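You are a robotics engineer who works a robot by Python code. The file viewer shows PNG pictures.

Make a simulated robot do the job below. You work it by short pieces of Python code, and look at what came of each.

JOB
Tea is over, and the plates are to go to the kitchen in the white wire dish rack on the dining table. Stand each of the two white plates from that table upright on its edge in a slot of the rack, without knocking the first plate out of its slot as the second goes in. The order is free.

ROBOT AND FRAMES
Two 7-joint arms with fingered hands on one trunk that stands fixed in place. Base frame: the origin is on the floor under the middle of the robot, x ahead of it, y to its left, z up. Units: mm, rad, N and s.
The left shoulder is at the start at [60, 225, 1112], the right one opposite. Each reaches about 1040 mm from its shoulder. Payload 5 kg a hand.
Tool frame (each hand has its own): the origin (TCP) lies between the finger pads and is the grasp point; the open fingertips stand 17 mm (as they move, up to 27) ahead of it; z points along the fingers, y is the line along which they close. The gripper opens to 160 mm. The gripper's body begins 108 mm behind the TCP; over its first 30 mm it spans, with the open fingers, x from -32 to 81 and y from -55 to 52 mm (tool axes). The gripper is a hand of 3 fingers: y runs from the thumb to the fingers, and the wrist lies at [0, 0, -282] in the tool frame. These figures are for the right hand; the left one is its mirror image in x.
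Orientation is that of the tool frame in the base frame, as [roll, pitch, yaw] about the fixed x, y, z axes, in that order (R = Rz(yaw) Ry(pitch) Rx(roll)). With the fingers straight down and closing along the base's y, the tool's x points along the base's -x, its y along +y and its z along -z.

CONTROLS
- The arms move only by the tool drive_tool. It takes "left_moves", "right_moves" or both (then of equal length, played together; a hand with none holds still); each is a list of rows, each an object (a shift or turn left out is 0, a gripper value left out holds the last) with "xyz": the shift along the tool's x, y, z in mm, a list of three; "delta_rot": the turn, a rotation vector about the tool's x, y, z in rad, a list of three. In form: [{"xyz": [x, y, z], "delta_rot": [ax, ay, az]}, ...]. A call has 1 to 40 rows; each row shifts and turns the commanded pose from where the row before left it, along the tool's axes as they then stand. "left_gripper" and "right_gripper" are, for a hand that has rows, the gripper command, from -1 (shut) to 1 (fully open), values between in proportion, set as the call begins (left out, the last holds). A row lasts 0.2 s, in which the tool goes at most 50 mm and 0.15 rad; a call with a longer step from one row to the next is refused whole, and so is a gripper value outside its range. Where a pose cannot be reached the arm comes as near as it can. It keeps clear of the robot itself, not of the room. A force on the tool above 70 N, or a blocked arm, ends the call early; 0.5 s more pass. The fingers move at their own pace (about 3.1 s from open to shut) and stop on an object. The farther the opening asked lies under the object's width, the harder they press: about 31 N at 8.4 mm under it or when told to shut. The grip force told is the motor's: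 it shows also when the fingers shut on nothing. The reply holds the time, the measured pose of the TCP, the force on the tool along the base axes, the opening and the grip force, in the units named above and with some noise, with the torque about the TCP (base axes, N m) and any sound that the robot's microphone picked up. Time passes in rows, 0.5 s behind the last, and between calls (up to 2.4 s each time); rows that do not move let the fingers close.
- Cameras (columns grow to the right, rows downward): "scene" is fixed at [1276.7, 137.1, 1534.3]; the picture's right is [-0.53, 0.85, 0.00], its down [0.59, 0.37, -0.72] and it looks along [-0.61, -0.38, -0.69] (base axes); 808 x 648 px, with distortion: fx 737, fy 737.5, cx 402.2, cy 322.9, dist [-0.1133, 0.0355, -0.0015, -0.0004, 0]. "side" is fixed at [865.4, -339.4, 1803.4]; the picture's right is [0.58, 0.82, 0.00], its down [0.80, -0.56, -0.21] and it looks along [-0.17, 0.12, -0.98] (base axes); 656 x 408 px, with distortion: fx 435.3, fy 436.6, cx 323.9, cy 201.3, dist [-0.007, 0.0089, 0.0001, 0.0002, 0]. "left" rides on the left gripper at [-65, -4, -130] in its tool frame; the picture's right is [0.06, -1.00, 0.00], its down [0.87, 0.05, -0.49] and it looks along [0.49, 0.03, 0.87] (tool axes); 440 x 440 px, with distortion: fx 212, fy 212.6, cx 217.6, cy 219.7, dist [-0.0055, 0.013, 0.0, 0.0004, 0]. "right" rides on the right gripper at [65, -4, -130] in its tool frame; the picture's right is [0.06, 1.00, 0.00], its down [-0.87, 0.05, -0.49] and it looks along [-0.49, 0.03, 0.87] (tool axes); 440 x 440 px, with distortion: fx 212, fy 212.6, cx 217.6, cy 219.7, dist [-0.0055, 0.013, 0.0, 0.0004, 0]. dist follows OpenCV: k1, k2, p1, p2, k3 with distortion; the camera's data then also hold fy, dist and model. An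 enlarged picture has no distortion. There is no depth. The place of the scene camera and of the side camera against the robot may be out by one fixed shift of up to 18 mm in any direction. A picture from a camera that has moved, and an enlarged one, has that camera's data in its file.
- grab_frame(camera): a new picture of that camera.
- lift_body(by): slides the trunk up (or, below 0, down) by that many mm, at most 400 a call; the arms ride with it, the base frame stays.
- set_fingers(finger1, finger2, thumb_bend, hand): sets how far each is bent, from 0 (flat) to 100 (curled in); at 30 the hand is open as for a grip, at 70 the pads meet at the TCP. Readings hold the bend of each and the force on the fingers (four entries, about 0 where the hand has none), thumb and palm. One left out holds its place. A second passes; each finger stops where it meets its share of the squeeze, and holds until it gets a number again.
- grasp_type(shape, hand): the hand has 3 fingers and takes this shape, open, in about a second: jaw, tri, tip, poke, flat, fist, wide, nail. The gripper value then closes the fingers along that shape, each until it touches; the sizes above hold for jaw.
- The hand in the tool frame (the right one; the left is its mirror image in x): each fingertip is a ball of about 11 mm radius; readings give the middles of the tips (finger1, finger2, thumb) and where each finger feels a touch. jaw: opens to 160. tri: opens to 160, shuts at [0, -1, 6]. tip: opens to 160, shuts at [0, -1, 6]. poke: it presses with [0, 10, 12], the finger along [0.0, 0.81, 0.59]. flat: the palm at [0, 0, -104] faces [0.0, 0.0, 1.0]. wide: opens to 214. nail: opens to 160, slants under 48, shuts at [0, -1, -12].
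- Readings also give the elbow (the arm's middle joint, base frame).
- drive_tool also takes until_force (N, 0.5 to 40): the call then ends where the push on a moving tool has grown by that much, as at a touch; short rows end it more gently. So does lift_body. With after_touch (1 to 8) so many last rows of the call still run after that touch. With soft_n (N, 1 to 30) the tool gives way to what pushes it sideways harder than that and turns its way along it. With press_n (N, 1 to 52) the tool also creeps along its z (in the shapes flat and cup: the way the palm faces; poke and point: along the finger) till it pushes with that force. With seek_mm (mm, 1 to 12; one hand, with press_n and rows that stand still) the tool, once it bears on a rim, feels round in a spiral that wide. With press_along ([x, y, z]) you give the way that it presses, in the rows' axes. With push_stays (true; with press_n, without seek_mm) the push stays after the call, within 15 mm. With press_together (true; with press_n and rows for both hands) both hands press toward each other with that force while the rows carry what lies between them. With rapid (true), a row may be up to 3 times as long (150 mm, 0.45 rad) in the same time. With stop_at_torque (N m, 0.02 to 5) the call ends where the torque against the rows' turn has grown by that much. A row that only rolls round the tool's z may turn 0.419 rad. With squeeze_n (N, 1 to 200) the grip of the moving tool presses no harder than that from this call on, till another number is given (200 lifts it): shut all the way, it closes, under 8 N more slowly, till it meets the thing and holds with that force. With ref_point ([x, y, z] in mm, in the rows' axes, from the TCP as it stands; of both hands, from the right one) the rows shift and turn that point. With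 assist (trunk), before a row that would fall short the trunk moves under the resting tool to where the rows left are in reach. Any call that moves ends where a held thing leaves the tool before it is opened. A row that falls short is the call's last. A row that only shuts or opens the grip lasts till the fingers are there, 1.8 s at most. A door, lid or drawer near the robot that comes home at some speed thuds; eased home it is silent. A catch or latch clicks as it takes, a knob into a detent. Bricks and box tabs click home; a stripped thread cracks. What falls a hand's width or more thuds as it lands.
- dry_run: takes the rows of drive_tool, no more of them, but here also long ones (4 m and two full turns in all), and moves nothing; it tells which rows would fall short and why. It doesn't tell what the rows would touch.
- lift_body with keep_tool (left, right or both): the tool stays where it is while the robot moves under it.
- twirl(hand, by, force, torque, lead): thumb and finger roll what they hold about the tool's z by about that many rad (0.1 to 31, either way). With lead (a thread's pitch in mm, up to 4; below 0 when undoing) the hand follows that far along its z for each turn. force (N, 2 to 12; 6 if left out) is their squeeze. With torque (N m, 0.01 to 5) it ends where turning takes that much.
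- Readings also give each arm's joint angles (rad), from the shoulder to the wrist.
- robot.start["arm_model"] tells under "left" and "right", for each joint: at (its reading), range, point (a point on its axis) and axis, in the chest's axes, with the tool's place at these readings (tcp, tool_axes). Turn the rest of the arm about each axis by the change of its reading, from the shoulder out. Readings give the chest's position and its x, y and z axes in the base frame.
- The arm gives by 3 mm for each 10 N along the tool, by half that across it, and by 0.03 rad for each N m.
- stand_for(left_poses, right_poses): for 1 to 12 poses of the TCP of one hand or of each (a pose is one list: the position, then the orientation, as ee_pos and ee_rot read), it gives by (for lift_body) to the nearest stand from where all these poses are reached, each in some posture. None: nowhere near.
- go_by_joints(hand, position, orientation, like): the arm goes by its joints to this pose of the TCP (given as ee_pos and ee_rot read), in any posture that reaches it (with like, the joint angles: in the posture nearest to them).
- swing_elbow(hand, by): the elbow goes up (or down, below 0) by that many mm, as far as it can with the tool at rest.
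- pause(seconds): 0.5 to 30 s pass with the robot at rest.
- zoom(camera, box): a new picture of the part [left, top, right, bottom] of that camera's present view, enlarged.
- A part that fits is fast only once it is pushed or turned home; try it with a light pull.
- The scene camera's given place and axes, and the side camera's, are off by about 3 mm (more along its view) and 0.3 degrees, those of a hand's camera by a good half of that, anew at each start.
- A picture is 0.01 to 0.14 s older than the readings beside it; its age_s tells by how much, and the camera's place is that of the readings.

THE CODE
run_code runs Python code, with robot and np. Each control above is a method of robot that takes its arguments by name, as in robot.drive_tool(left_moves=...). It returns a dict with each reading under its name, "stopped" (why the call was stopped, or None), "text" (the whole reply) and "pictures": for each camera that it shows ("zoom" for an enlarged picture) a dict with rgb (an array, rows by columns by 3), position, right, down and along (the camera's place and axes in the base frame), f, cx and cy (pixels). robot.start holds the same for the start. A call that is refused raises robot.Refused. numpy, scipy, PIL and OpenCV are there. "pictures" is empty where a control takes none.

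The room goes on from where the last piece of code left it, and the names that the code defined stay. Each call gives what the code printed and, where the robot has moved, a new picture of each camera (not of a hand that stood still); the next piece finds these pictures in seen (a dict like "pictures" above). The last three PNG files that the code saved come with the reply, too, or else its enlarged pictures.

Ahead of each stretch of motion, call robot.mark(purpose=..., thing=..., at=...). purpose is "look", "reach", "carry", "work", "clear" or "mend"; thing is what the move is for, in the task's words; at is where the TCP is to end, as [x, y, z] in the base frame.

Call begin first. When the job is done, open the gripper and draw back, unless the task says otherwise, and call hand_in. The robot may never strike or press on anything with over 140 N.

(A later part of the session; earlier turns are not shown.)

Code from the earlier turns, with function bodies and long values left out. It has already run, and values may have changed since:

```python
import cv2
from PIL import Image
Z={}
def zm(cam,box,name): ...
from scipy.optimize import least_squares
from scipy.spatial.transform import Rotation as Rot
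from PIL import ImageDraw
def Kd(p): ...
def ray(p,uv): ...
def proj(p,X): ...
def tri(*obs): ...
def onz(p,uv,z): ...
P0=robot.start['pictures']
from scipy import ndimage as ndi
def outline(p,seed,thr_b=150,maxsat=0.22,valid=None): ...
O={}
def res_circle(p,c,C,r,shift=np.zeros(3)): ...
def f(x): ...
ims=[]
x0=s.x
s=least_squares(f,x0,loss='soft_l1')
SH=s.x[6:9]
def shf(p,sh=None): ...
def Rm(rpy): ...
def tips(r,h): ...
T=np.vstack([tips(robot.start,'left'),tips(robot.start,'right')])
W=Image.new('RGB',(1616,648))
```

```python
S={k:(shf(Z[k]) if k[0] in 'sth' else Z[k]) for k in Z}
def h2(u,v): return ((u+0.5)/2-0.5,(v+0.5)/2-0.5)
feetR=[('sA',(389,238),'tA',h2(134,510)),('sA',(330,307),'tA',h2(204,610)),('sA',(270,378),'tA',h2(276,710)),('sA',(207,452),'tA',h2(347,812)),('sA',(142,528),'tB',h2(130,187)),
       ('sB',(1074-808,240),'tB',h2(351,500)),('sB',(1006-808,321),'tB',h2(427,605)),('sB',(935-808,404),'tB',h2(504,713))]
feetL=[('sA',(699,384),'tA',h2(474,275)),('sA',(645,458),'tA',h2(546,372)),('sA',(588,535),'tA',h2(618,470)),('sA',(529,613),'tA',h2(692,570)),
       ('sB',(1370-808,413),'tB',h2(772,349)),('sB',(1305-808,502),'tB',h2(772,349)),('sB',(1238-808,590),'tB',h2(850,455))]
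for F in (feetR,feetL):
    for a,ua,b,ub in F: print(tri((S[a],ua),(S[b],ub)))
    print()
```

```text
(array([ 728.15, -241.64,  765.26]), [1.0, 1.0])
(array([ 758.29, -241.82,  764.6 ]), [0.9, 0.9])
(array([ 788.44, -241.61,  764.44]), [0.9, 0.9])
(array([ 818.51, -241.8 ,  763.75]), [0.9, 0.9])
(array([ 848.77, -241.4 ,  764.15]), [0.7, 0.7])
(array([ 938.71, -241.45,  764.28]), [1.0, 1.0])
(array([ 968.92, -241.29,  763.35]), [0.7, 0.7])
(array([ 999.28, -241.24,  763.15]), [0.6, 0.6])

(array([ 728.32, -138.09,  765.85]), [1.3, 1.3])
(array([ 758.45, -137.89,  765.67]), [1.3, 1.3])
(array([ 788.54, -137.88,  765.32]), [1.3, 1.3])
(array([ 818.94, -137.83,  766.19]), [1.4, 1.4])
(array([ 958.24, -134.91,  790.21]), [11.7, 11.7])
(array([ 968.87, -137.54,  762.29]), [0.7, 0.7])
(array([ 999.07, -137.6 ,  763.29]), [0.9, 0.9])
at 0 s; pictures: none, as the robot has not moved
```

```python
def onplane(p,uv,axis,val):
    v=ray(p,uv);return p['position']+v*(val-p['position'][axis])/v[axis]
print('hoop0 top',onplane(S['sA'],(530,143),0,728.2),onplane(S['sA'],(620,182),0,728.2))
print('hoop9 top',onplane(S['sB'],(1050-808,369),0,999.1))
SC=shf(P0['scene']);SD=shf(P0['side'])
zm('scene',[400,330,520,430],'sC');zm('scene',[240,260,360,380],'sD');zm('side',[240,160,400,280],'tC')
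S={k:(shf(Z[k]) if k[0] in 'sth' else Z[k]) for k in Z}
def rackmodel(zt=816,zf=765,dx=0,dy=0):
    L=[]
    for i in range(10):
        x=728.2+30.1*i+dx
        L.append([[x,-241.6+dy,zf],[x,-241.6+dy,zt-10],[x,-231.6+dy,zt],[x,-147.9+dy,zt],[x,-137.9+dy,zt-10],[x,-137.9+dy,zf]])
    L.append([[700+dx,-241.6+dy,zf-3],[1090+dx,-241.6+dy,zf-3]]);L.append([[700+dx,-137.9+dy,zf-3],[1090+dx,-137.9+dy,zf-3]])
    return L
def overlay(p,lines,scale=1,col=(255,0,0),im=None):
    if im is None:
        im=Image.fromarray(p['rgb']); im=im.resize((im.width*scale,im.height*scale),Image.LANCZOS)
    d=ImageDraw.Draw(im)
    for l in lines:
        l=np.array(l,float)
        if ((l-p['position'])@p['along']<5).any(): continue
        d.line([tuple((q+0.5)*scale-0.5) for q in proj(p,l)],fill=col)
    return im
overlay(S['rRack'],rackmodel(),3).save('o.png')
overlay(S['sRack'],rackmodel(),1).save('o2.png')
W=Image.new('RGB',(1616,648+412));W.paste(Image.fromarray(Z['sC']['rgb']),(0,0));W.paste(Image.fromarray(Z['sD']['rgb']),(808,0));W.paste(Image.fromarray(Z['tC']['rgb']),(0,648));W.save('o3.png')
```

```text
hoop0 top [ 728.2  -192.22  834.33] [ 728.2  -163.8   835.12]
hoop9 top [ 999.1  -189.52  827.94]
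sC {'position': array([1276.7,  137.1, 1534.3]), 'right': array([-0.53,  0.85,  0.  ]), 'down': array([ 0.59,  0.37, -0.72]), 'along': array([-0.61, -0.38, -0.69]), 'f': 4744.4, 'cx': 29.6, 'cy': -45.5, 'age_s': 0.097, 'rgb': (648, 808, 3)}
sD {'position': array([1276.7,  137.1, 1534.3]), 'right': array([-0.53,  0.85,  0.  ]), 'down': array([ 0.59,  0.37, -0.72]), 'along': array([-0.61, -0.38, -0.69]), 'f': 3955.9, 'cx': 955.0, 'cy': 339.0, 'age_s': 0.097, 'rgb': (648, 808, 3)}
tC {'position': array([ 865.4, -339.4, 1803.4]), 'right': array([0.58, 0.82, 0.  ]), 'down': array([ 0.8 , -0.56, -0.21]), 'along': array([-0.17,  0.12, -0.98]), 'f': 1496.3, 'cx': 341.3, 'cy': 141.6, 'age_s': 0.116, 'rgb': (412, 656, 3)}
at 0 s; pictures: o.png, o2.png, o3.png
```

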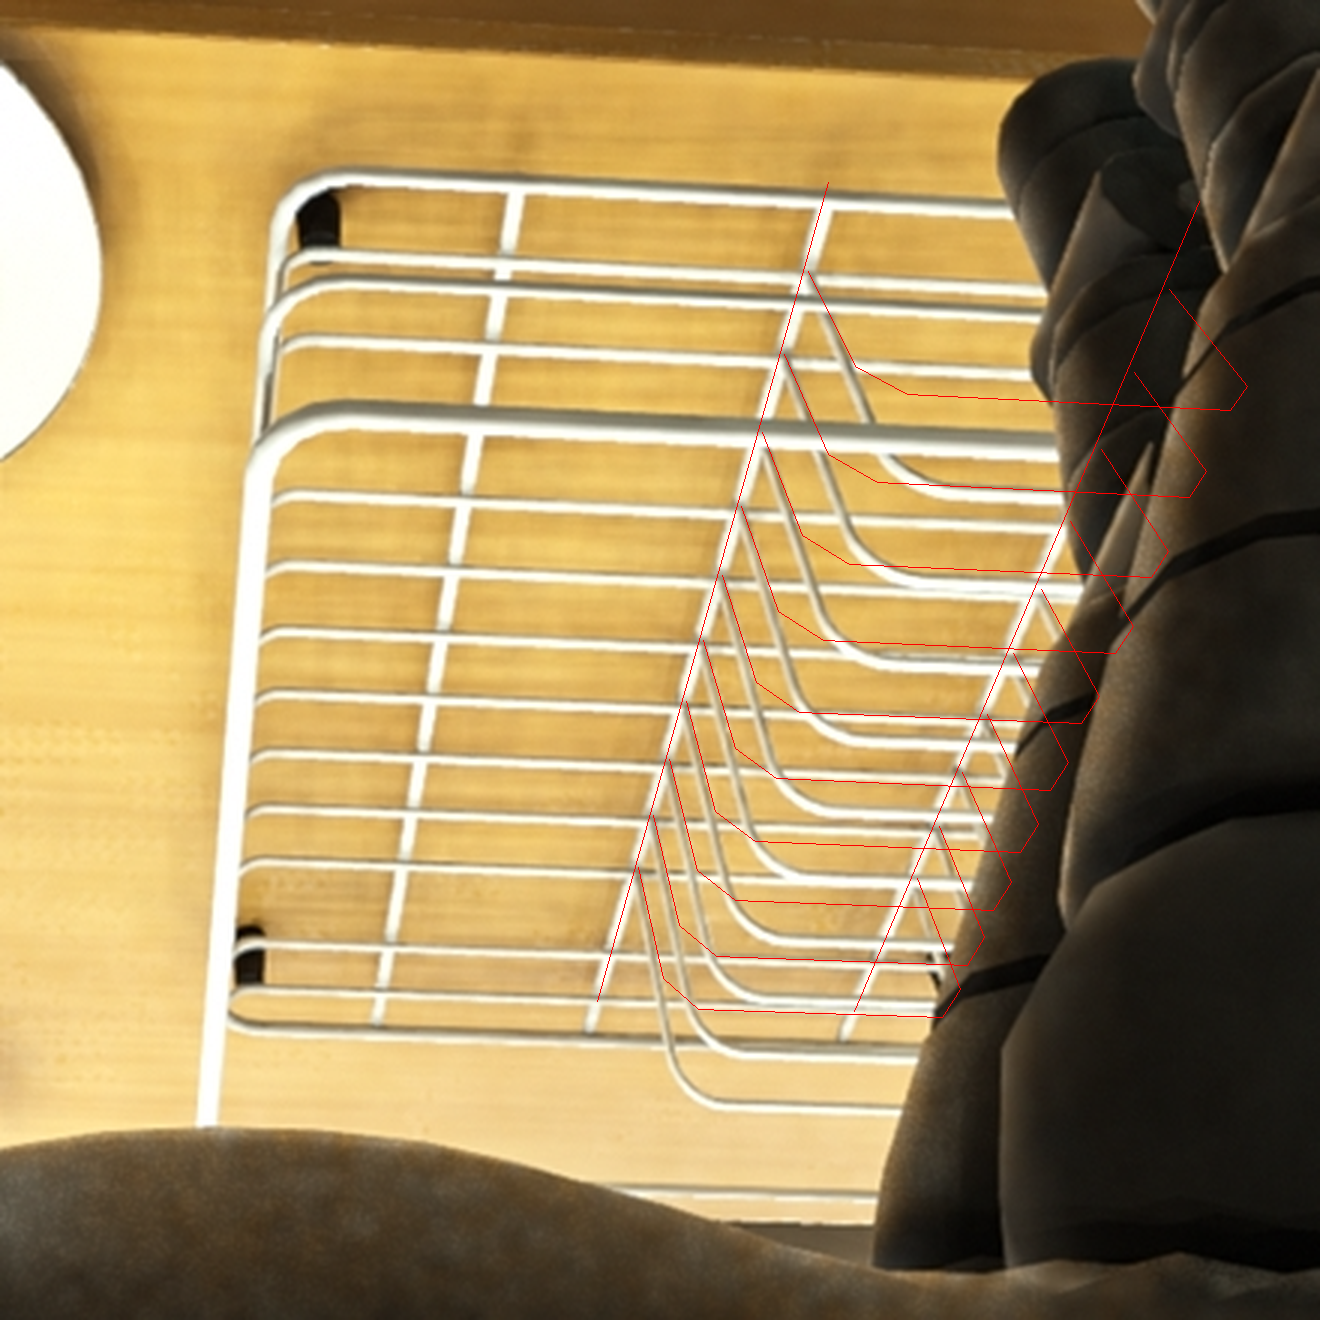

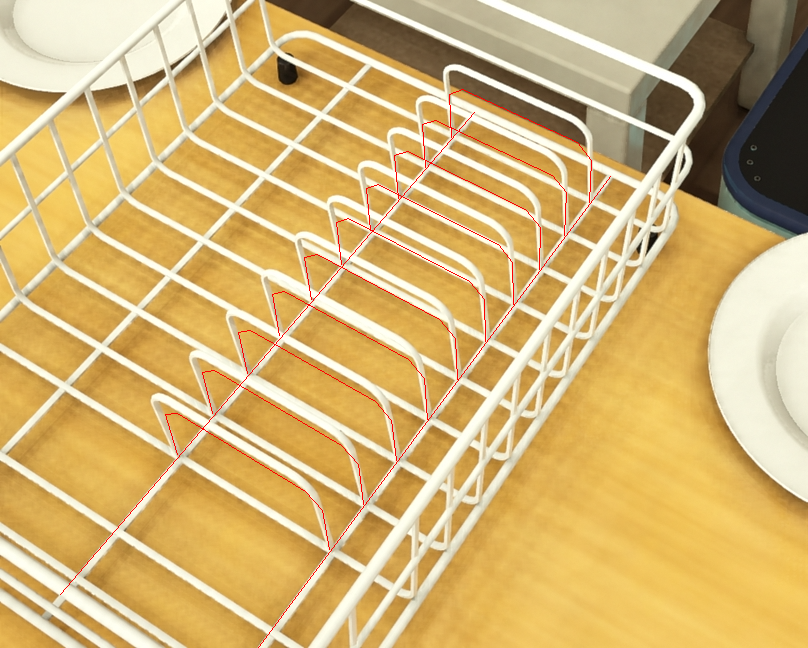

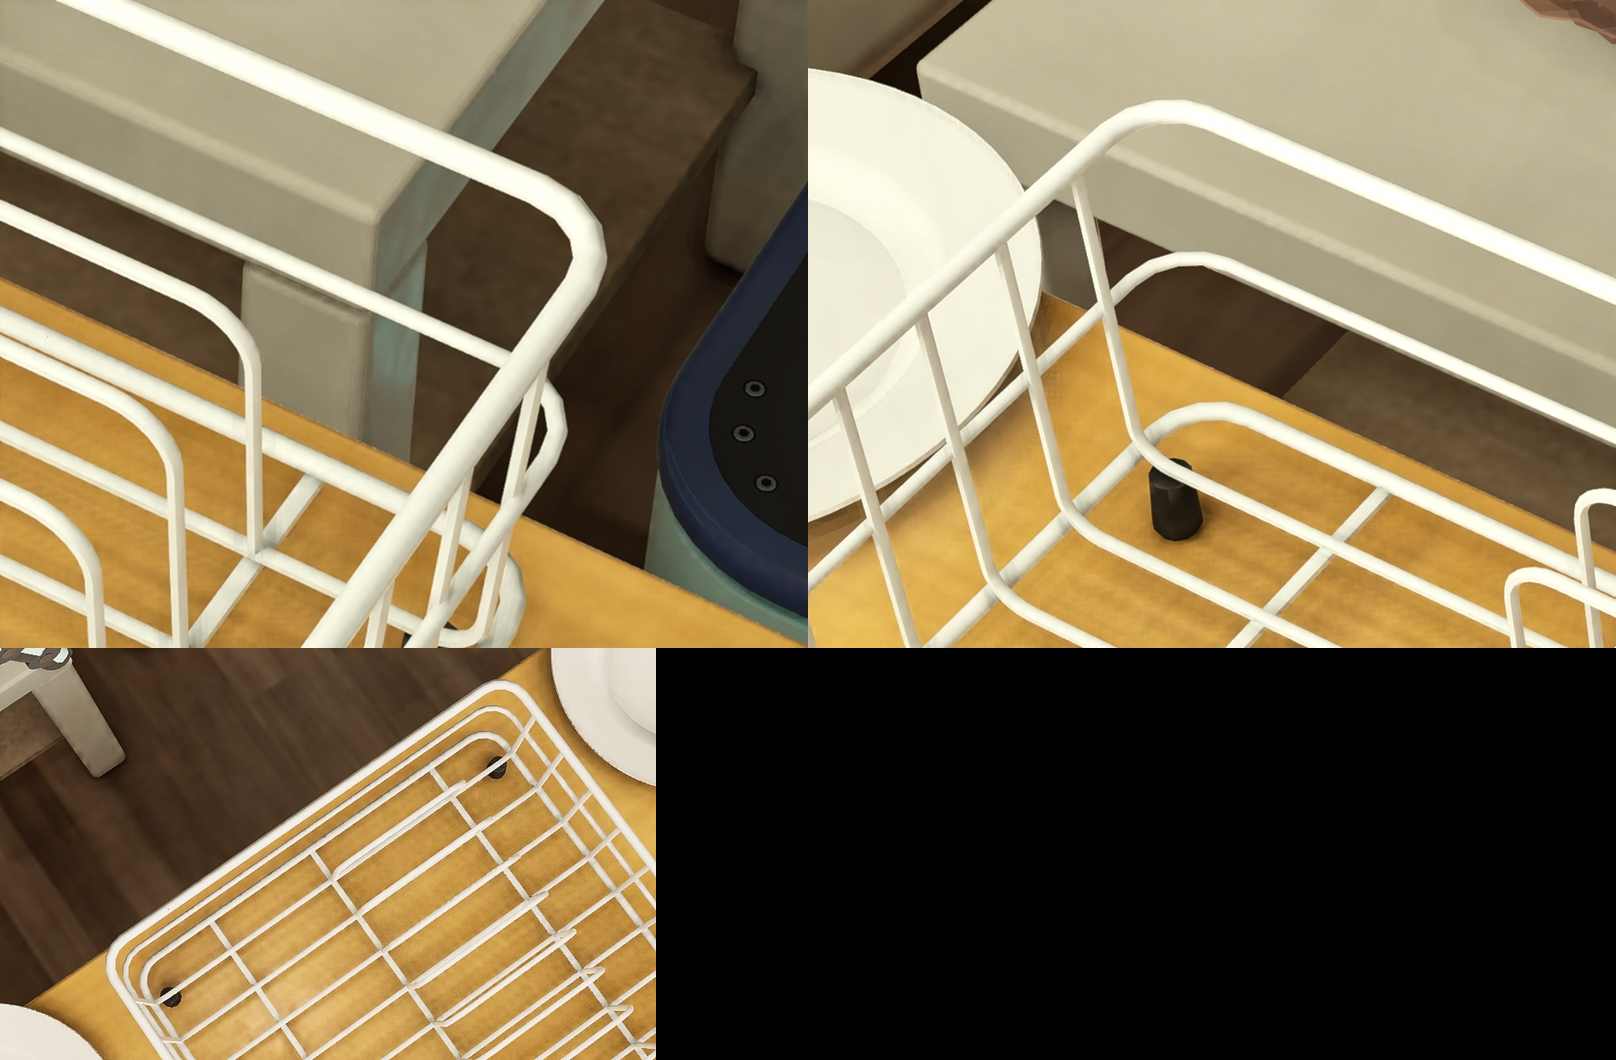

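```python
def h3(u,v): return ((u+0.5)/3-0.5,(v+0.5)/3-0.5)
camof={'s':'scene','t':'side','r':'right','l':'left'}
CN=['scene','side','right','left']
def adj(p,cam,x):
    i=CN.index(cam); d=x[6*i:6*i+3].copy(); w=x[6*i+3:6*i+6]
    if i<2: d=d+x[24:27]
    R=Rot.from_rotvec(w/1000).as_matrix()
    q=dict(p);q['position']=p['position']+d
    for k in ('right','down','along'): q[k]=R@p[k]
    return q
# rack params: x0,pitch,yR,yL,zf,zt,yaw ; plates: xL,yL,xR,yR,z,r ; table z
obs=[]
idxR=[0,1,2,3,4,7,8,9]; idxL=[0,1,2,3,None,8,9]
for F,idx,side in ((feetR,idxR,0),(feetL,idxL,1)):
    for (a,ua,b,ub),i in zip(F,idx):
        if i is None: continue
        obs+= [(a,ua,i,side),(b,ub,i,side)]
for i,uv in zip([0,1,3,4,5,6,7,8,9],[(806,277),(782,361),(738,511),(718,585),(698,651),(681,712),(663,770),(648,824),(633,877)]): obs.append(('rRack',h3(*uv),i,0))
for i,uv in zip([4,5,6,7,8,9],[(1036,592),(1010,659),(984,721),(960,778),(936,833),(913,885)]): obs.append(('rRack',h3(*uv),i,1))
tops=[('rRack',h3(1000,495),0),('rRack',h3(960,584),1),('rRack',h3(960,666),2),('rRack',h3(940,744),3),('rRack',h3(900,814),4),('rRack',h3(820,1108),9),('rRack',h3(820,1054),8),('sA',(530,143),0),('sA',(620,182),0),('sB',(1050-808,367),9),('tB',h2(760,622),9)]
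tipobs=[('h1','scene',(146,308),T[5]),('h1','scene',(594,493),T[4]),('h2','scene',(88,261),T[2]),('h2','scene',(650,476),T[0])]
def rp(x,i,y,z):
    X=np.array([x[27]+x[28]*i,y,z]);a=x[33]/1000
    c=np.array([800,-190,0]);d=X-c
    return c+np.array([d[0]-a*d[1],d[1]+a*d[0],d[2]])
def perp(q,uv,X):
    v=ray(q,uv);d=X-q['position'];e=d-v*(d@v);return np.array([e@q['right'],e@q['down']])
def fb(x):
    out=[]
    for i in range(4):
        sp,sr=(2.5,4) if i<2 else (1.3,2.3)
        out+=list(x[6*i:6*i+3]/sp)+list(x[6*i+3:6*i+6]/sr)
    out+=list(x[24:27]/10)
    for k,uv,i,sd in obs: out+=list(perp(adj(Z[k],camof[k[0]],x),uv,rp(x,i,x[29+sd],x[31]))/1.0)
    for k,uv,i in tops:
        q=adj(Z[k],camof[k[0]],x);v=ray(q,uv);A=rp(x,i,-240,x[32]);B=rp(x,i,-140,x[32]);n=np.cross(v,B-A);n/=np.linalg.norm(n)
        out.append(n@(A-q['position'])/0.7)
    for k,cam,uv,X in tipobs: out+=list(perp(adj(Z[k],cam,x),uv,X)/2.5)
    for k in O:
        C=np.array([x[34],x[35],x[38]]) if k[1]=='L' else np.array([x[36],x[37],x[38]])
        q=adj(Z[k],camof[k[0]],x); c=O[k][::max(1,len(O[k])//20)]
        px=np.linalg.norm(C-q['position'])/q['f']
        out+=list((res_circle(q,c,C,x[39])+0.7*px)/1.0)
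    return np.array(out)
x0=np.r_[np.zeros(24),SH,728.2,30.1,-241.6,-137.9,765,834,0,741,65,744,-541,762,100.5]
sb=least_squares(fb,x0,loss='soft_l1');XB=sb.x
print(XB[:24].reshape(4,6),XB[24:27]);print('rack',XB[27:34]);print('plates',XB[34:]);print(np.std(sb.fun))
print('sd',np.sqrt(np.diag(np.linalg.inv(sb.jac.T@sb.jac)))[24:])
def A_(k): return adj(Z[k],camof[k[0]],XB)
print('table corner L',tri((A_('sL'),(698,315)),(A_('tL'),(388,39))))
print('table corner R',tri((A_('sR'),(305,147)),(A_('tR'),(135,214))))
print('rim L',tri((A_('sC'),(541,358)),(A_('tA'),h2(709,42))))
print('rim near',[onplane(A_('sC'),(330,90),2,z) for z in (860,870,880)],[onplane(A_('rRack'),h3(700,428),2,z) for z in (860,870,880)])
print('rim right',[onplane(A_('sD'),(960-808,270),2,z) for z in (860,870,880)],[onplane(A_('rRack'),h3(245,700),2,z) for z in (860,870,880)])
# plate well
def fitc(obs,x0):
    f=lambda x:np.concatenate([res_circle(q,np.array(c,float),x[:3],x[3]) for q,c in obs]);s=least_squares(f,x0);return s.x,np.std(s.fun)
print('well floor',fitc([(A_('sL'),[(220,290),(350,183),(400,449),(528,340),(260,385),(480,425),(250,220)]),(A_('tL'),[(231,210),(322,121),(419,214),(328,302),(262,278),(390,277)])],[741,65,750,60]))
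```

```text
[[-0.66  0.12  1.34 -0.2  -9.9  -1.81]
 [ 0.23  0.31 -1.19  1.43 -4.53 -0.54]
 [-3.16  0.71  1.05 -0.99 -5.17  3.84]
 [ 0.48 -0.49 -0.05 -0.55 -0.54 -0.24]] [-8.48  9.66  1.64]
rack [ 727.87   30.12 -241.18 -137.2   769.68  848.8     0.43]
plates [ 741.14   64.87  742.98 -540.26  765.92  100.74]
1.1120454386426963
sd [4.03 2.82 3.39 1.53 0.13 1.35 1.24 2.07 1.87 3.03 1.52 1.28 1.84 2.11 2.11 0.44]
table corner L (array([671.95, 174.71, 746.21]), [0.1, 0.1])
table corner R (array([ 673.96, -651.31,  744.63]), [0.6, 0.6])
rim L (array([726.7 , -79.21, 865.18]), [0.3, 0.3])
rim near [array([ 682.34, -148.93,  860.  ]), array([ 690.98, -144.56,  870.  ]), array([ 699.62, -140.19,  880.  ])] [array([ 703.21, -297.92,  860.  ]), array([ 694.3 , -302.11,  870.  ]), array([ 685.38, -306.29,  880.  ])]
rim right [array([ 764.14, -403.99,  860.  ]), array([ 771.57, -395.85,  870.  ]), array([ 779.01, -387.72,  880.  ])] [array([ 799.99, -393.47,  860.  ]), array([ 787.37, -394.  ,  870.  ]), array([ 774.75, -394.54,  880.  ])]
well floor (array([741.66,  64.77, 753.85,  59.99]), np.float64(0.5146669205547302))
at 0 s; pictures: none, as the robot has not moved
```

```python
def rp(x,i,y,z):
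    X=np.array([x[27]+x[28]*i+x[40]*(z-x[31])/(x[32]-x[31]),y,z]);a=x[33]/1000
    c=np.array([800,-190,0]);d=X-c
    return c+np.array([d[0]-a*d[1],d[1]+a*d[0],d[2]])
tops+= [('tB',h2(560,385),7),('tB',h2(500,310),6),('tA',h2(330,359),0)]
tops=[t for t in tops if not (t[0]=='tB' and t[2] in (6,7))]
x0=np.r_[np.zeros(24),SH,728.2,30.1,-241.6,-137.9,765,840,0,741,65,744,-541,762,100.5,8]
sb=least_squares(fb,x0,loss='soft_l1');XB=sb.x
print(XB[:24].reshape(4,6),XB[24:27]);print('rack',XB[27:34],XB[40]);print('plates',XB[34:]);print(np.std(sb.fun))
print('table corner L',tri((A_('sL'),(698,315)),(A_('tL'),(388,39))))
print('table corner R',tri((A_('sR'),(305,147)),(A_('tR'),(135,214))))
print('rim L',tri((A_('sC'),(541,358)),(A_('tA'),h2(709,42))))
print('rim near',[onplane(A_('sC'),(330,90),2,z) for z in (860,870,880)],[onplane(A_('rRack'),h3(700,428),2,z) for z in (860,870,880)])
print('well floor',fitc([(A_('sL'),[(220,290),(350,183),(400,449),(528,340),(260,385),(480,425),(250,220)]),(A_('tL'),[(231,210),(322,121),(419,214),(328,302),(262,278),(390,277)])],[741,65,750,60]))
print('edge by left cam', [onz(A_('lL'),(400,82),z) for z in (742,746)],[onz(A_('lL'),(62,108),z) for z in (742,746)])
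print('edge by right cam', [onz(A_('rR'),(380,151),z) for z in (742,746)], onplane(A_('rR'),(380,120),0,673))
def rackmodel():
    x=XB;L=[]
    for i in range(10):
        L.append([rp(x,i,x[29],x[31]),rp(x,i,x[29],x[32]-14),rp(x,i,x[29]+4,x[32]-4),rp(x,i,x[29]+14,x[32]),rp(x,i,x[30]-14,x[32]),rp(x,i,x[30]-4,x[32]-4),rp(x,i,x[30],x[32]-14),rp(x,i,x[30],x[31])])
    return L
overlay(A_('rRack'),rackmodel(),2).save('o.png');overlay(A_('sRack'),rackmodel(),1).save('o2.png');overlay(A_('tB'),rackmodel(),2).save('o3.png')
```

```text
[[-0.11  0.09  0.47 -0.06 -6.78 -1.76]
 [-0.25  0.34 -0.47  1.58 -3.19 -0.2 ]
 [-2.16  0.93  2.5  -0.2  -0.72  2.84]
 [ 0.16 -0.52 -0.16 -0.6  -0.16 -0.23]] [-7.    9.54  0.09]
rack [ 727.29   30.13 -241.09 -137.2   769.02  845.08    0.7 ] 5.924254414164855
plates [ 740.74   64.85  742.73 -540.2   765.26  100.78    5.92]
0.4748855443152829
table corner L (array([671.39, 174.7 , 745.61]), [0.0, 0.0])
table corner R (array([ 673.66, -651.27,  744.07]), [0.5, 0.5])
rim L (array([726.43, -79.25, 864.3 ]), [0.4, 0.4])
rim near [array([ 682.82, -148.74,  860.  ]), array([ 691.52, -144.36,  870.  ]), array([ 700.21, -139.99,  880.  ])] [array([ 703.6 , -297.52,  860.  ]), array([ 694.75, -301.69,  870.  ]), array([ 685.91, -305.86,  880.  ])]
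well floor (array([741.17,  64.78, 753.08,  60.02]), np.float64(0.5168592018050515))
edge by left cam [array([672.23, -50.63, 742.  ]), array([671.45, -49.65, 746.  ])] [array([672.63, 175.79, 742.  ]), array([671.85, 174.51, 746.  ])]
edge by right cam [array([ 674.38, -392.73,  742.  ]), array([ 672.24, -392.88,  746.  ])] [ 673.   -392.69  690.92]
at 0 s; pictures: o.png, o2.png, o3.png
```

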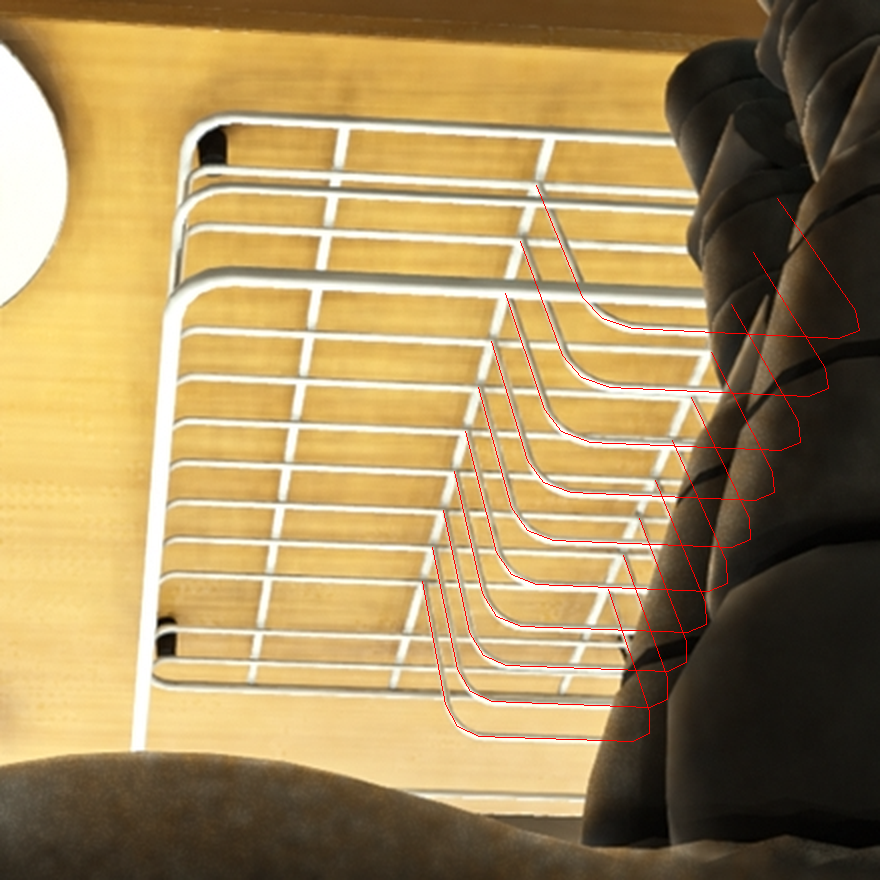

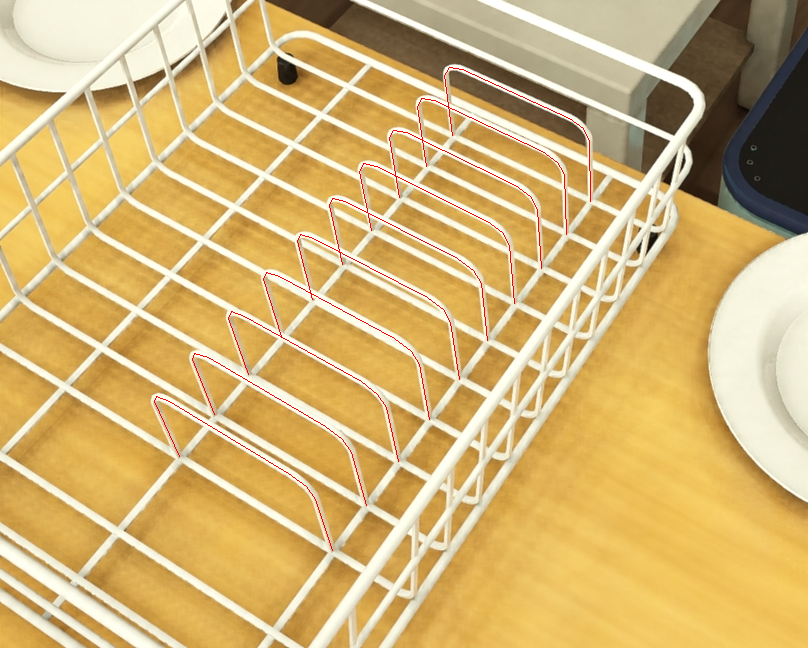

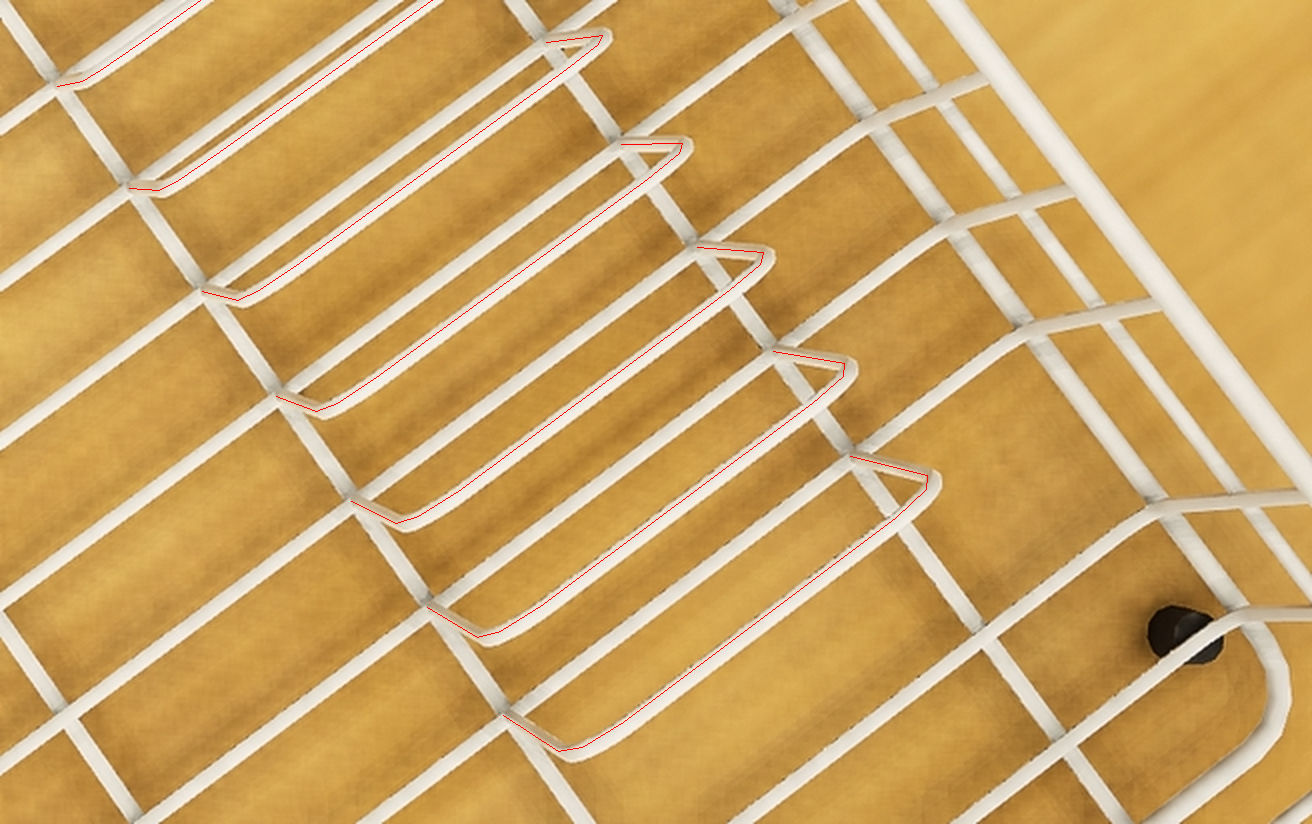

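```python
AM=robot.start['arm_model']
def fk(h,q,chest=np.array([0.3,-0.1,1111.5]),full=False):
    m=AM[h];R=np.eye(3);t=np.zeros(3);pts=[];axs=[]
    for i in range(7):
        a=np.array(m['axis'][i]);a=a/np.linalg.norm(a);p=np.array(m['point'][i])
        pts.append(R@p+t+chest);axs.append(R@a)
        Ri=Rot.from_rotvec(a*(q[i]-m['at'][i])).as_matrix()
        t=t+R@(p-Ri@p);R=R@Ri
    P=R@np.array(m['tcp'])+t+chest;Rt=R@np.array(m['tool_axes']).T
    return (P,Rt,np.array(pts),np.array(axs)) if full else (P,Rt)
for h in ('left','right'):
    for q4 in (0.035,0.2,0.4,0.6,0.8):
        q=np.array(AM[h]['at']);q[3]=q4;P,R,pts,ax=fk(h,q,full=True);print(h,q4,np.linalg.norm(pts[5]-pts[1]))
def ikstep(h,q,P,R,chest,iters=30):
    lo,hi=np.array(AM[h]['range']).T;mid=(lo+hi)/2
    q=np.array(q,float)
    for it in range(iters):
        p,r,pts,ax=fk(h,q,chest,True)
        e=np.r_[(P-p)/300,Rot.from_matrix(R@r.T).as_rotvec()]
        J=np.vstack([np.cross(ax,p-pts).T/300,ax.T])
        Ji=J.T@np.linalg.inv(J@J.T+1e-3*np.eye(6))
        g=-((q-mid)/(hi-mid))**5*0.03 if it<iters//2 else 0*q
        dq=Ji@e+(np.eye(7)-Ji@J)@g
        q=np.clip(q+dq*min(1,0.2/(abs(dq).max()+1e-9)),lo,hi)
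    p,r=fk(h,q,chest)
    return q,np.linalg.norm(P-p),np.linalg.norm(Rot.from_matrix(R@r.T).as_rotvec())
def Rx(a): return Rot.from_rotvec([np.radians(a),0,0]).as_matrix()
def Ry(a): return Rot.from_rotvec([0,np.radians(a),0]).as_matrix()
def Rz(a): return Rot.from_rotvec([0,0,np.radians(a)]).as_matrix()
def rpy(R): return Rot.from_matrix(R).as_euler('xyz')
def frame(z,y):
    z=np.array(z,float);z/=np.linalg.norm(z);y=np.array(y,float);y-=z*(y@z);y/=np.linalg.norm(y);return np.array([np.cross(y,z),y,z]).T
def torows(P,R,poses):
    rows=[]
    for p,r in poses:
        rows.append({'xyz':[float(v) for v in R.T@(p-P)],'delta_rot':[float(v) for v in Rot.from_matrix(R.T@r).as_rotvec()]});P,R=p,r
    return rows
def lerp(a,b,n):
    w=Rot.from_matrix(a[1].T@b[1]).as_rotvec()
    return [(a[0]+(b[0]-a[0])*t,a[1]@Rot.from_rotvec(w*t).as_matrix()) for t in np.arange(1,n+1)/n]
cur={h:(np.array(robot.start[h+'_ee_pos']),Rm(robot.start[h+'_ee_rot'])) for h in ('left','right')}
PL={'left':np.array([740.7,64.85,765.3]),'right':np.array([742.7,-540.2,765.3])}
def plan(h,thumb_up,slot,phi,sgn,beta=10):
    Rg=Ry(beta)@frame([1,0,0],[0,0,-1 if thumb_up else 1]);Pg=PL[h]+[-90,0,-4]
    # plate frame -> final
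    Rf=Ry(5)@Rx(phi)@np.array([[0,0,-1],[0,-1,0],[-1,0,0]]).T
    Cf=np.array([727.3+30.13*slot+5+7.5,-190,855])
    rel=Pg-PL[h]
    fin=(Cf+Rf@rel,Rf@Rg)
    up=(fin[0]+Ry(5)@[0,0,125],fin[1])
    lift=(Pg+[-20,0,100],Rg)
    w=Rot.from_matrix(Rf).as_rotvec();a=np.linalg.norm(w);ax=w/a
    if np.sign(ax[0])!=sgn: ax=-ax;a=2*np.pi-a
    mid=((lift[0]+up[0])/2+[-50,0,40],Rot.from_rotvec(ax*a/2).as_matrix()@Rg)
    return [(Pg-Rg[:,2]*60,Rg),(Pg,Rg),lift,mid,up,fin],np.degrees(a)
for h in ('right','left'):
  for tu in (1,0):
    for sgn in (1,-1):
      for slot,phi in ([(3,0),(3,20)] if h=='right' else [(0,-30),(0,-50)]):
        W,a=plan(h,tu,slot,phi,sgn)
        q=np.array(AM[h]['at']);prev=cur[h];out=[];worst=0
        for w in W:
            for p,r in lerp(prev,w,6):
                q,ep,er=ikstep(h,q,p,r,np.array([0.3,-0.1,1111.5]),12);worst=max(worst,ep+300*er)
            prev=w;out.append(q.copy())
        print(h,'thumbup',tu,'sgn',sgn,slot,phi,'turn %.0f'%a,'worst %.1f'%worst,'grasp',out[1],'fin',out[-1])
```

```text
left 0.035 756.2078056075304
left 0.2 758.9772158285774
left 0.4 755.4410747244384
left 0.6 744.3877865353994
left 0.8 725.9292020568287
right 0.035 756.3081233180066
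right 0.2 759.0719764391105
right 0.4 755.5282140738564
right 0.6 744.4664068770705
right 0.8 725.9984904816075
right thumbup 1 sgn 1 3 0 turn 180 worst 658.6 grasp [ 0.08  2.06 -1.82  1.96 -2.86  2.11  0.91] fin [-0.21  1.41 -1.28  0.26 -1.65 -1.86  3.  ]
right thumbup 1 sgn 1 3 20 turn 195 worst 658.6 grasp [ 0.08  2.06 -1.82  1.96 -2.86  2.11  0.91] fin [-0.03  1.35 -0.93  0.25 -1.64 -1.86  3.  ]
right thumbup 1 sgn -1 3 0 turn 180 worst 1255.7 grasp [ 0.08  2.06 -1.82  1.96 -2.86  2.11  0.91] fin [ 1.23  2.06 -2.57  2.57 -2.86  2.82 -0.37]
right thumbup 1 sgn -1 3 20 turn 165 worst 1145.0 grasp [ 0.08  2.06 -1.82  1.96 -2.86  2.11  0.91] fin [ 1.08  2.06 -2.57  2.57 -2.86  2.77 -0.45]
right thumbup 0 sgn 1 3 0 turn 180 worst 248.1 grasp [ 1.76  1.85  1.38  1.78  0.04 -0.15 -2.2 ] fin [-0.05  1.48  2.28  0.12  1.21 -2.06  0.77]
right thumbup 0 sgn 1 3 20 turn 195 worst 661.6 grasp [ 1.76  1.85  1.38  1.78  0.04 -0.15 -2.2 ] fin [ 0.11  1.45  2.27  0.11  1.57 -2.04  0.68]
right thumbup 0 sgn -1 3 0 turn 180 worst 215.7 grasp [ 1.76  1.85  1.38  1.78  0.04 -0.15 -2.2 ] fin [-0.03  1.35  0.59  0.25 -1.52  1.87 -3.  ]
right thumbup 0 sgn -1 3 20 turn 165 worst 239.7 grasp [ 1.76  1.85  1.38  1.78  0.04 -0.15 -2.2 ] fin [ 0.17  1.35  0.95  0.26 -1.52  1.86 -3.  ]
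left thumbup 1 sgn 1 0 -30 turn 158 worst 1.4 grasp [ 0.59  1.7   0.61  2.04  0.3  -2.06  2.67] fin [-0.01  1.29  0.87  0.97 -1.17  1.2   0.44]
left thumbup 1 sgn 1 0 -50 turn 144 worst 95.3 grasp [ 0.59  1.7   0.61  2.04  0.3  -2.06  2.67] fin [-0.46  1.18 -0.55  1.19 -1.54 -1.19  3.  ]
left thumbup 1 sgn -1 0 -30 turn 202 worst 1261.1 grasp [ 0.59  1.7   0.61  2.04  0.3  -2.06  2.67] fin [-1.31  2.06  2.57  2.55 -0.71 -2.39  3.  ]
left thumbup 1 sgn -1 0 -50 turn 216 worst 1344.6 grasp [ 0.59  1.7   0.61  2.04  0.3  -2.06  2.67] fin [-1.43  2.06  2.57  2.57 -0.69 -2.39  3.  ]
left thumbup 0 sgn 1 0 -30 turn 158 worst 1123.6 grasp [-0.85  1.67 -0.57  2.05 -2.86  1.67  3.  ] fin [ 0.48  2.06 -2.57  2.57 -2.86  2.76  2.91]
left thumbup 0 sgn 1 0 -50 turn 144 worst 1051.6 grasp [-0.85  1.67 -0.57  2.05 -2.86  1.67  3.  ] fin [ 0.18  2.06 -2.57  2.57 -2.86  2.68  2.72]
left thumbup 0 sgn -1 0 -30 turn 202 worst 102.0 grasp [-0.85  1.67 -0.57  2.05 -2.86  1.67  3.  ] fin [-0.53  1.18 -0.44  0.97  0.35  1.13  2.91]
left thumbup 0 sgn -1 0 -50 turn 216 worst 102.0 grasp [-0.85  1.67 -0.57  2.05 -2.86  1.67  3.  ] fin [-0.11  1.11  0.12  1.19  0.37  0.83  2.76]
at 0 s; pictures: none, as the robot has not moved
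```

```python
import time
# fast FK / IK
def rod(a,t):
    K=np.array([[0,-a[2],a[1]],[a[2],0,-a[0]],[-a[1],a[0],0]]);return np.eye(3)+np.sin(t)*K+(1-np.cos(t))*K@K
MM={h:dict(ax=[np.array(a)/np.linalg.norm(a) for a in AM[h]['axis']],pt=np.array(AM[h]['point']),at=np.array(AM[h]['at']),lo=np.array(AM[h]['range'])[:,0],hi=np.array(AM[h]['range'])[:,1],tcp=np.array(AM[h]['tcp']),R=Rot.from_matrix(np.array(AM[h]['tool_axes']).T).as_matrix()) for h in AM}
def sub2(w1,w2,p,q):
    # rod(w1,t1) rod(w2,t2) p = q
    c=w1@w2;al=(c*(w2@p)-w1@q)/(c*c-1);be=(c*(w1@q)-w2@p)/(c*c-1);n=np.cross(w1,w2)
    g2=(p@p-al*al-be*be-2*al*be*c)/(n@n)
    if g2<0: return []
    out=[]
    for g in (np.sqrt(g2),-np.sqrt(g2)):
        z=al*w1+be*w2+g*n;out.append((sub1(w1,z,q),sub1(w2,p,z)))
    return out
def sub1(w,p,q):
    a=p-w*(w@p);b=q-w*(w@q);return np.arctan2(w@np.cross(a,b),a@b)
def wrap(a): return (a+np.pi)%(2*np.pi)-np.pi
def three(ax,R):
    out=[]
    for t1,t2 in sub2(ax[0],ax[1],ax[2],R@ax[2]):
        R3=(rod(ax[0],t1)@rod(ax[1],t2)).T@R;v=np.cross(ax[2],ax[1]);out.append((t1,t2,sub1(ax[2],v,R3@v)))
    return out
def allik(h,P,R,cz,n=36):
    m=MM[h];ch=np.array([0.3,-0.1,cz]);Sh=m['pt'][1];W0=m['pt'][5]
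    Rd=R@m['R'].T;W=P-ch+Rd@(W0-m['tcp']);d=np.linalg.norm(W-Sh)
    if 'tab' not in m:
        qs=np.linspace(0.19,2.565,200);m['tab']=(qs,np.array([np.linalg.norm(m['pt'][3]+rod(m['ax'][3],q-m['at'][3])@(W0-m['pt'][3])-Sh) for q in qs]))
    qs,ds=m['tab']
    if d>ds[0] or d<ds[-1]: return np.zeros((0,7))
    q4=np.interp(-d,-ds,qs);R4=rod(m['ax'][3],q4-m['at'][3]);v=m['pt'][3]+R4@(W0-m['pt'][3])-Sh
    u=(W-Sh)/d;v/=np.linalg.norm(v);c=np.cross(v,u);R0=rod(c/np.linalg.norm(c),np.arctan2(np.linalg.norm(c),v@u))
    out=[]
    for sw in np.arange(n)*2*np.pi/n:
        Rs=rod(u,sw)@R0
        for a in three(m['ax'][:3],Rs):
            qa=wrap(np.array(a)+m['at'][:3])
            if (qa<m['lo'][:3]).any() or (qa>m['hi'][:3]).any(): continue
            for b in three(m['ax'][4:],(Rs@R4).T@Rd):
                qb=wrap(np.array(b)+m['at'][4:])
                if (qb<m['lo'][4:]).any() or (qb>m['hi'][4:]).any(): continue
                out.append(np.r_[qa,q4,qb])
    return np.array(out).reshape(-1,7)
for h in ('right','left'):
  for tu in (1,0):
    W,a=plan(h,tu,3 if h=='right' else 0,0 if h=='right' else -35,1)
    for nm,w,czs in (('grasp',W[1],(1111,950)),('fin',W[-1],(1111,))):
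      for cz in czs:
        Q=allik(h,*w,cz,18);print(h,'thumbup',tu,nm,cz,len(Q))
        for q in Q[np.argsort(np.sign(Q[:,5]),kind='stable')]:
            if q[1]>0: print('   ',q,fk(h,q,np.array([0,0,cz]),True)[2][3].round())
```

```text
2.04  1.15 -1.47 -2.06] [ 279. -114. 1103.]
    [-1.24  2.01 -0.86  2.04  1.1  -1.2  -1.9 ] [ 203. -146. 1040.]
    [ 0.96  2.03  0.87  2.04 -0.14 -1.67  2.02] [283. 408. 830.]
    [ 0.75  1.83  0.73  2.04  0.1  -1.91  2.39] [355. 407. 905.]
    [ 0.53  1.66  0.56  2.04  0.38 -2.1   2.78] [413. 372. 984.]
    [ 0.01  1.47  0.13  2.04  0.89 -2.23 -2.8 ] [ 463.  224. 1115.]
    [-0.27  1.46 -0.11  2.04  2.71  2.13 -0.88] [ 449.  127. 1152.]
    [-1.03  1.81 -0.72  2.04 -2.84  1.47  0.24] [ 279. -114. 1103.]
    [-1.24  2.01 -0.86  2.04 -2.7   1.2   0.58] [ 203. -146. 1040.]
    [ 0.96  2.03  0.87  2.04  1.99  1.67 -2.14] [283. 408. 830.]
    [ 0.75  1.83  0.73  2.04  2.01  1.91 -1.98] [355. 407. 905.]
    [ 0.53  1.66  0.56  2.04  2.08  2.1  -1.8 ] [413. 372. 984.]
    [ 0.28  1.54  0.36  2.04  2.22  2.22 -1.56] [ 451.  309. 1057.]
    [ 0.01  1.47  0.13  2.04  2.44  2.23 -1.25] [ 463.  224. 1115.]
left thumbup 1 grasp 950 16
    [-0.39  1.05 -0.07  2.31  1.02 -1.93 -2.73] [ 401.  154. 1153.]
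    [-0.72  1.12 -0.41  2.31  1.01 -1.73 -2.52] [ 354.   51. 1165.]
    [-0.99  1.28 -0.69  2.31  0.96 -1.52 -2.31] [ 295.  -42. 1140.]
    [-1.21  1.49 -0.9   2.31  0.88 -1.31 -2.07] [ 232. -116. 1082.]
    [-1.37  1.75 -1.07  2.31  0.74 -1.13 -1.79] [ 171. -160.  997.]
    [-1.5   2.02 -1.21  2.31  0.55 -0.98 -1.43] [ 121. -170.  896.]
    [ 0.82  1.9   1.16  2.31  0.31 -1.99  1.94] [342. 409. 728.]
    [ 0.68  1.64  1.01  2.31  0.52 -2.13  2.35] [392. 419. 829.]
    [ 0.49  1.4   0.82  2.31  0.73 -2.21  2.72] [426. 394. 934.]
    [-0.05  1.08  0.27  2.31  0.98 -2.09 -2.96] [ 431.  253. 1107.]
    [ 0.82  1.9   1.16  2.31  2.13  1.99 -2.51] [342. 409. 728.]
    [ 0.68  1.64  1.01  2.31  2.19  2.13 -2.27] [392. 419. 829.]
    [ 0.49  1.4   0.82  2.31  2.31  2.21 -1.98] [426. 394. 934.]
    [ 0.25  1.2   0.58  2.31  2.49  2.19 -1.63] [ 439.  336. 1030.]
    [-0.05  1.08  0.27  2.31  2.7   2.09 -1.24] [ 431.  253. 1107.]
left thumbup 1 fin 1111 28
    [-0.31  1.12 -0.01  1.05 -2.59 -0.96 -2.7 ] [ 421.  165. 1282.]
    [-0.48  1.15 -0.39  1.05 -2.12 -1.07 -2.88] [ 404.  115. 1290.]
    [-0.63  1.24 -0.75  1.05 -1.7  -1.24 -2.96] [ 390.   65. 1280.]
    [-0.73  1.37 -1.09  1.05 -1.3  -1.46 -2.94] [ 378.   21. 1252.]
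    [-0.79  1.52 -1.41  1.05 -0.9  -1.7  -2.85] [ 371.  -12. 1211.]
    [-0.79  1.69 -1.71  1.05 -0.49 -1.94 -2.68] [ 369.  -30. 1160.]
    [-0.74  1.84 -2.03  1.05 -0.06 -2.17 -2.45] [ 373.  -30. 1107.]
    [-0.64  1.97 -2.38  1.05  0.39 -2.36 -2.17] [ 382.  -12. 1057.]
    [ 0.03  1.97  2.36  1.05  1.63 -2.11 -1.64] [441. 165. 994.]
    [ 0.13  1.84  2.02  1.05  1.81 -1.88 -1.67] [ 453.  210. 1021.]
    [ 0.18  1.68  1.7   1.05  1.99 -1.64 -1.74] [ 460.  243. 1063.]
    [ 0.18  1.52  1.39  1.05  2.2  -1.4  -1.85] [ 462.  260. 1113.]
    [ 0.12  1.36  1.08  1.05  2.46 -1.19 -2.  ] [ 458.  260. 1167.]
    [ 0.02  1.24  0.74  1.05  2.8  -1.03 -2.2 ] [ 449.  242. 1216.]
    [-0.31  1.12 -0.01  1.05  0.04  0.96 -0.07] [ 421.  165. 1282.]
    [-0.48  1.15 -0.39  1.05  0.44  1.07 -0.31] [ 404.  115. 1290.]
    [-0.63  1.24 -0.75  1.05  0.76  1.24 -0.51] [ 390.   65. 1280.]
    [-0.73  1.37 -1.09  1.05  1.    1.46 -0.64] [ 378.   21. 1252.]
    [-0.79  1.52 -1.41  1.05  1.2   1.7  -0.74] [ 371.  -12. 1211.]
    [-0.79  1.69 -1.71  1.05  1.38  1.94 -0.8 ] [ 369.  -30. 1160.]
    [-0.74  1.84 -2.03  1.05  1.56  2.17 -0.82] [ 373.  -30. 1107.]
    [-0.64  1.97 -2.38  1.05  1.77  2.36 -0.8 ] [ 382.  -12. 1057.]
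    [ 0.13  1.84  2.02  1.05 -2.54  1.88  0.27] [ 453.  210. 1021.]
    [ 0.18  1.68  1.7   1.05 -2.14  1.64  0.42] [ 460.  243. 1063.]
    [ 0.18  1.52  1.39  1.05 -1.74  1.4   0.5 ] [ 462.  260. 1113.]
    [ 0.12  1.36  1.08  1.05 -1.34  1.19  0.49] [ 458.  260. 1167.]
    [ 0.02  1.24  0.74  1.05 -0.9   1.03  0.39] [ 449.  242. 1216.]
    [-0.13  1.15  0.38  1.05 -0.42  0.94  0.19] [ 436.  210. 1256.]
left thumbup 0 grasp 1111 18
    [-0.27  1.46 -0.11  2.04  1.04 -2.13  0.59] [ 449.  128. 1152.]
    [-0.55  1.53 -0.34  2.04  1.12 -1.95  0.78] [ 411.   32. 1162.]
    [-0.8   1.65 -0.54  2.04  1.15 -1.72  0.94] [ 351.  -52. 1145.]
    [-1.03  1.81 -0.72  2.04  1.15 -1.47  1.08] [ 279. -114. 1103.]
    [-1.24  2.01 -0.86  2.04  1.1  -1.2   1.24] [ 203. -146. 1040.]
    [ 0.96  2.03  0.87  2.04 -0.14 -1.67 -1.12] [283. 408. 830.]
    [ 0.75  1.83  0.73  2.04  0.1  -1.91 -0.75] [355. 407. 905.]
    [ 0.53  1.66  0.56  2.04  0.38 -2.1  -0.36] [413. 373. 984.]
    [ 0.28  1.54  0.36  2.04  0.66 -2.22  0.01] [ 451.  309. 1057.]
    [ 0.01  1.47  0.13  2.04  0.89 -2.23  0.34] [ 463.  224. 1115.]
    [-0.27  1.46 -0.11  2.04  2.71  2.13  2.26] [ 449.  128. 1152.]
    [-1.03  1.81 -0.72  2.04 -2.84  1.47 -2.9 ] [ 279. -114. 1103.]
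    [-1.24  2.01 -0.86  2.04 -2.7   1.2  -2.56] [ 203. -146. 1040.]
    [0.96 2.03 0.87 2.04 1.99 1.67 1.01] [283. 408. 830.]
    [0.75 1.83 0.73 2.04 2.01 1.91 1.16] [355. 407. 905.]
    [0.53 1.66 0.56 2.04 2.08 2.1  1.34] [413. 373. 984.]
    [0.28 1.54 0.36 2.04 2.22 2.22 1.58] [ 451.  309. 1057.]
    [0.01 1.47 0.13 2.04 2.44 2.23 1.89] [ 463.  224. 1115.]
left thumbup 0 grasp 950 17
    [-0.39  1.05 -0.07  2.31  1.02 -1.93  0.41] [ 401.  154. 1153.]
    [-0.72  1.12 -0.41  2.31  1.01 -1.73  0.62] [ 354.   51. 1165.]
    [-0.99  1.28 -0.69  2.31  0.96 -1.52  0.83] [ 295.  -42. 1140.]
    [-1.21  1.49 -0.9   2.31  0.88 -1.31  1.07] [ 232. -116. 1082.]
    [-1.37  1.75 -1.07  2.31  0.74 -1.13  1.35] [ 171. -160.  997.]
    [-1.5   2.02 -1.21  2.31  0.55 -0.98  1.71] [ 121. -170.  896.]
    [ 0.82  1.9   1.16  2.31  0.3  -1.99 -1.2 ] [342. 409. 728.]
    [ 0.68  1.64  1.01  2.31  0.52 -2.13 -0.8 ] [392. 419. 829.]
    [ 0.49  1.4   0.82  2.31  0.73 -2.21 -0.42] [426. 394. 934.]
    [ 0.25  1.2   0.58  2.31  0.88 -2.19 -0.09] [ 439.  336. 1030.]
    [-0.05  1.08  0.27  2.31  0.98 -2.09  0.18] [ 431.  253. 1106.]
    [0.82 1.9  1.16 2.31 2.13 1.99 0.63] [342. 409. 728.]
    [0.68 1.64 1.01 2.31 2.19 2.13 0.87] [392. 419. 829.]
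    [0.49 1.4  0.82 2.31 2.31 2.21 1.16] [426. 394. 934.]
    [0.25 1.2  0.58 2.31 2.49 2.19 1.51] [ 439.  336. 1030.]
    [-0.05  1.08  0.27  2.31  2.7   2.09  1.9 ] [ 431.  253. 1106.]
left thumbup 0 fin 1111 27
    [-0.31  1.12 -0.01  1.04 -2.59 -0.96  0.44] [ 421.  165. 1282.]
    [-0.48  1.15 -0.39  1.04 -2.12 -1.07  0.26] [ 404.  115. 1290.]
    [-0.63  1.24 -0.75  1.04 -1.7  -1.24  0.18] [ 390.   65. 1280.]
    [-0.73  1.37 -1.09  1.04 -1.3  -1.46  0.2 ] [ 378.   21. 1252.]
    [-0.79  1.52 -1.41  1.04 -0.9  -1.7   0.3 ] [ 371.  -12. 1211.]
    [-0.79  1.69 -1.71  1.04 -0.5  -1.94  0.46] [ 369.  -30. 1160.]
    [-0.74  1.84 -2.03  1.04 -0.06 -2.17  0.7 ] [ 373.  -30. 1107.]
    [-0.64  1.97 -2.38  1.04  0.39 -2.36  0.97] [ 382.  -12. 1057.]
    [ 0.03  1.97  2.36  1.04  1.63 -2.11  1.51] [441. 165. 994.]
    [ 0.13  1.84  2.02  1.04  1.81 -1.88  1.47] [ 453.  210. 1021.]
    [ 0.18  1.68  1.7   1.04  1.99 -1.64  1.4 ] [ 460.  242. 1063.]
    [ 0.17  1.52  1.39  1.04  2.2  -1.4   1.3 ] [ 462.  260. 1113.]
    [ 0.12  1.36  1.08  1.04  2.46 -1.19  1.14] [ 458.  260. 1167.]
    [ 0.02  1.24  0.74  1.04  2.8  -1.03  0.94] [ 449.  242. 1216.]
    [-0.48  1.15 -0.39  1.04  0.44  1.07  2.83] [ 404.  115. 1290.]
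    [-0.63  1.24 -0.75  1.04  0.76  1.24  2.64] [ 390.   65. 1280.]
    [-0.73  1.37 -1.09  1.04  1.    1.46  2.5 ] [ 378.   21. 1252.]
    [-0.79  1.52 -1.41  1.04  1.2   1.7   2.4 ] [ 371.  -12. 1211.]
    [-0.79  1.69 -1.71  1.04  1.38  1.94  2.34] [ 369.  -30. 1160.]
    [-0.74  1.84 -2.03  1.04  1.56  2.17  2.32] [ 373.  -30. 1107.]
    [-0.64  1.97 -2.38  1.04  1.77  2.36  2.34] [ 382.  -12. 1057.]
    [ 0.13  1.84  2.02  1.04 -2.54  1.88 -2.87] [ 453.  210. 1021.]
    [ 0.18  1.68  1.7   1.04 -2.14  1.64 -2.72] [ 460.  242. 1063.]
    [ 0.17  1.52  1.39  1.04 -1.74  1.4  -2.65] [ 462.  260. 1113.]
    [ 0.12  1.36  1.08  1.04 -1.34  1.19 -2.65] [ 458.  260. 1167.]
    [ 0.02  1.24  0.74  1.04 -0.9   1.03 -2.76] [ 449.  242. 1216.]
    [-0.13  1.15  0.38  1.04 -0.42  0.95 -2.96] [ 436.  210. 1256.]
at 0 s; pictures: none, as the robot has not moved
```

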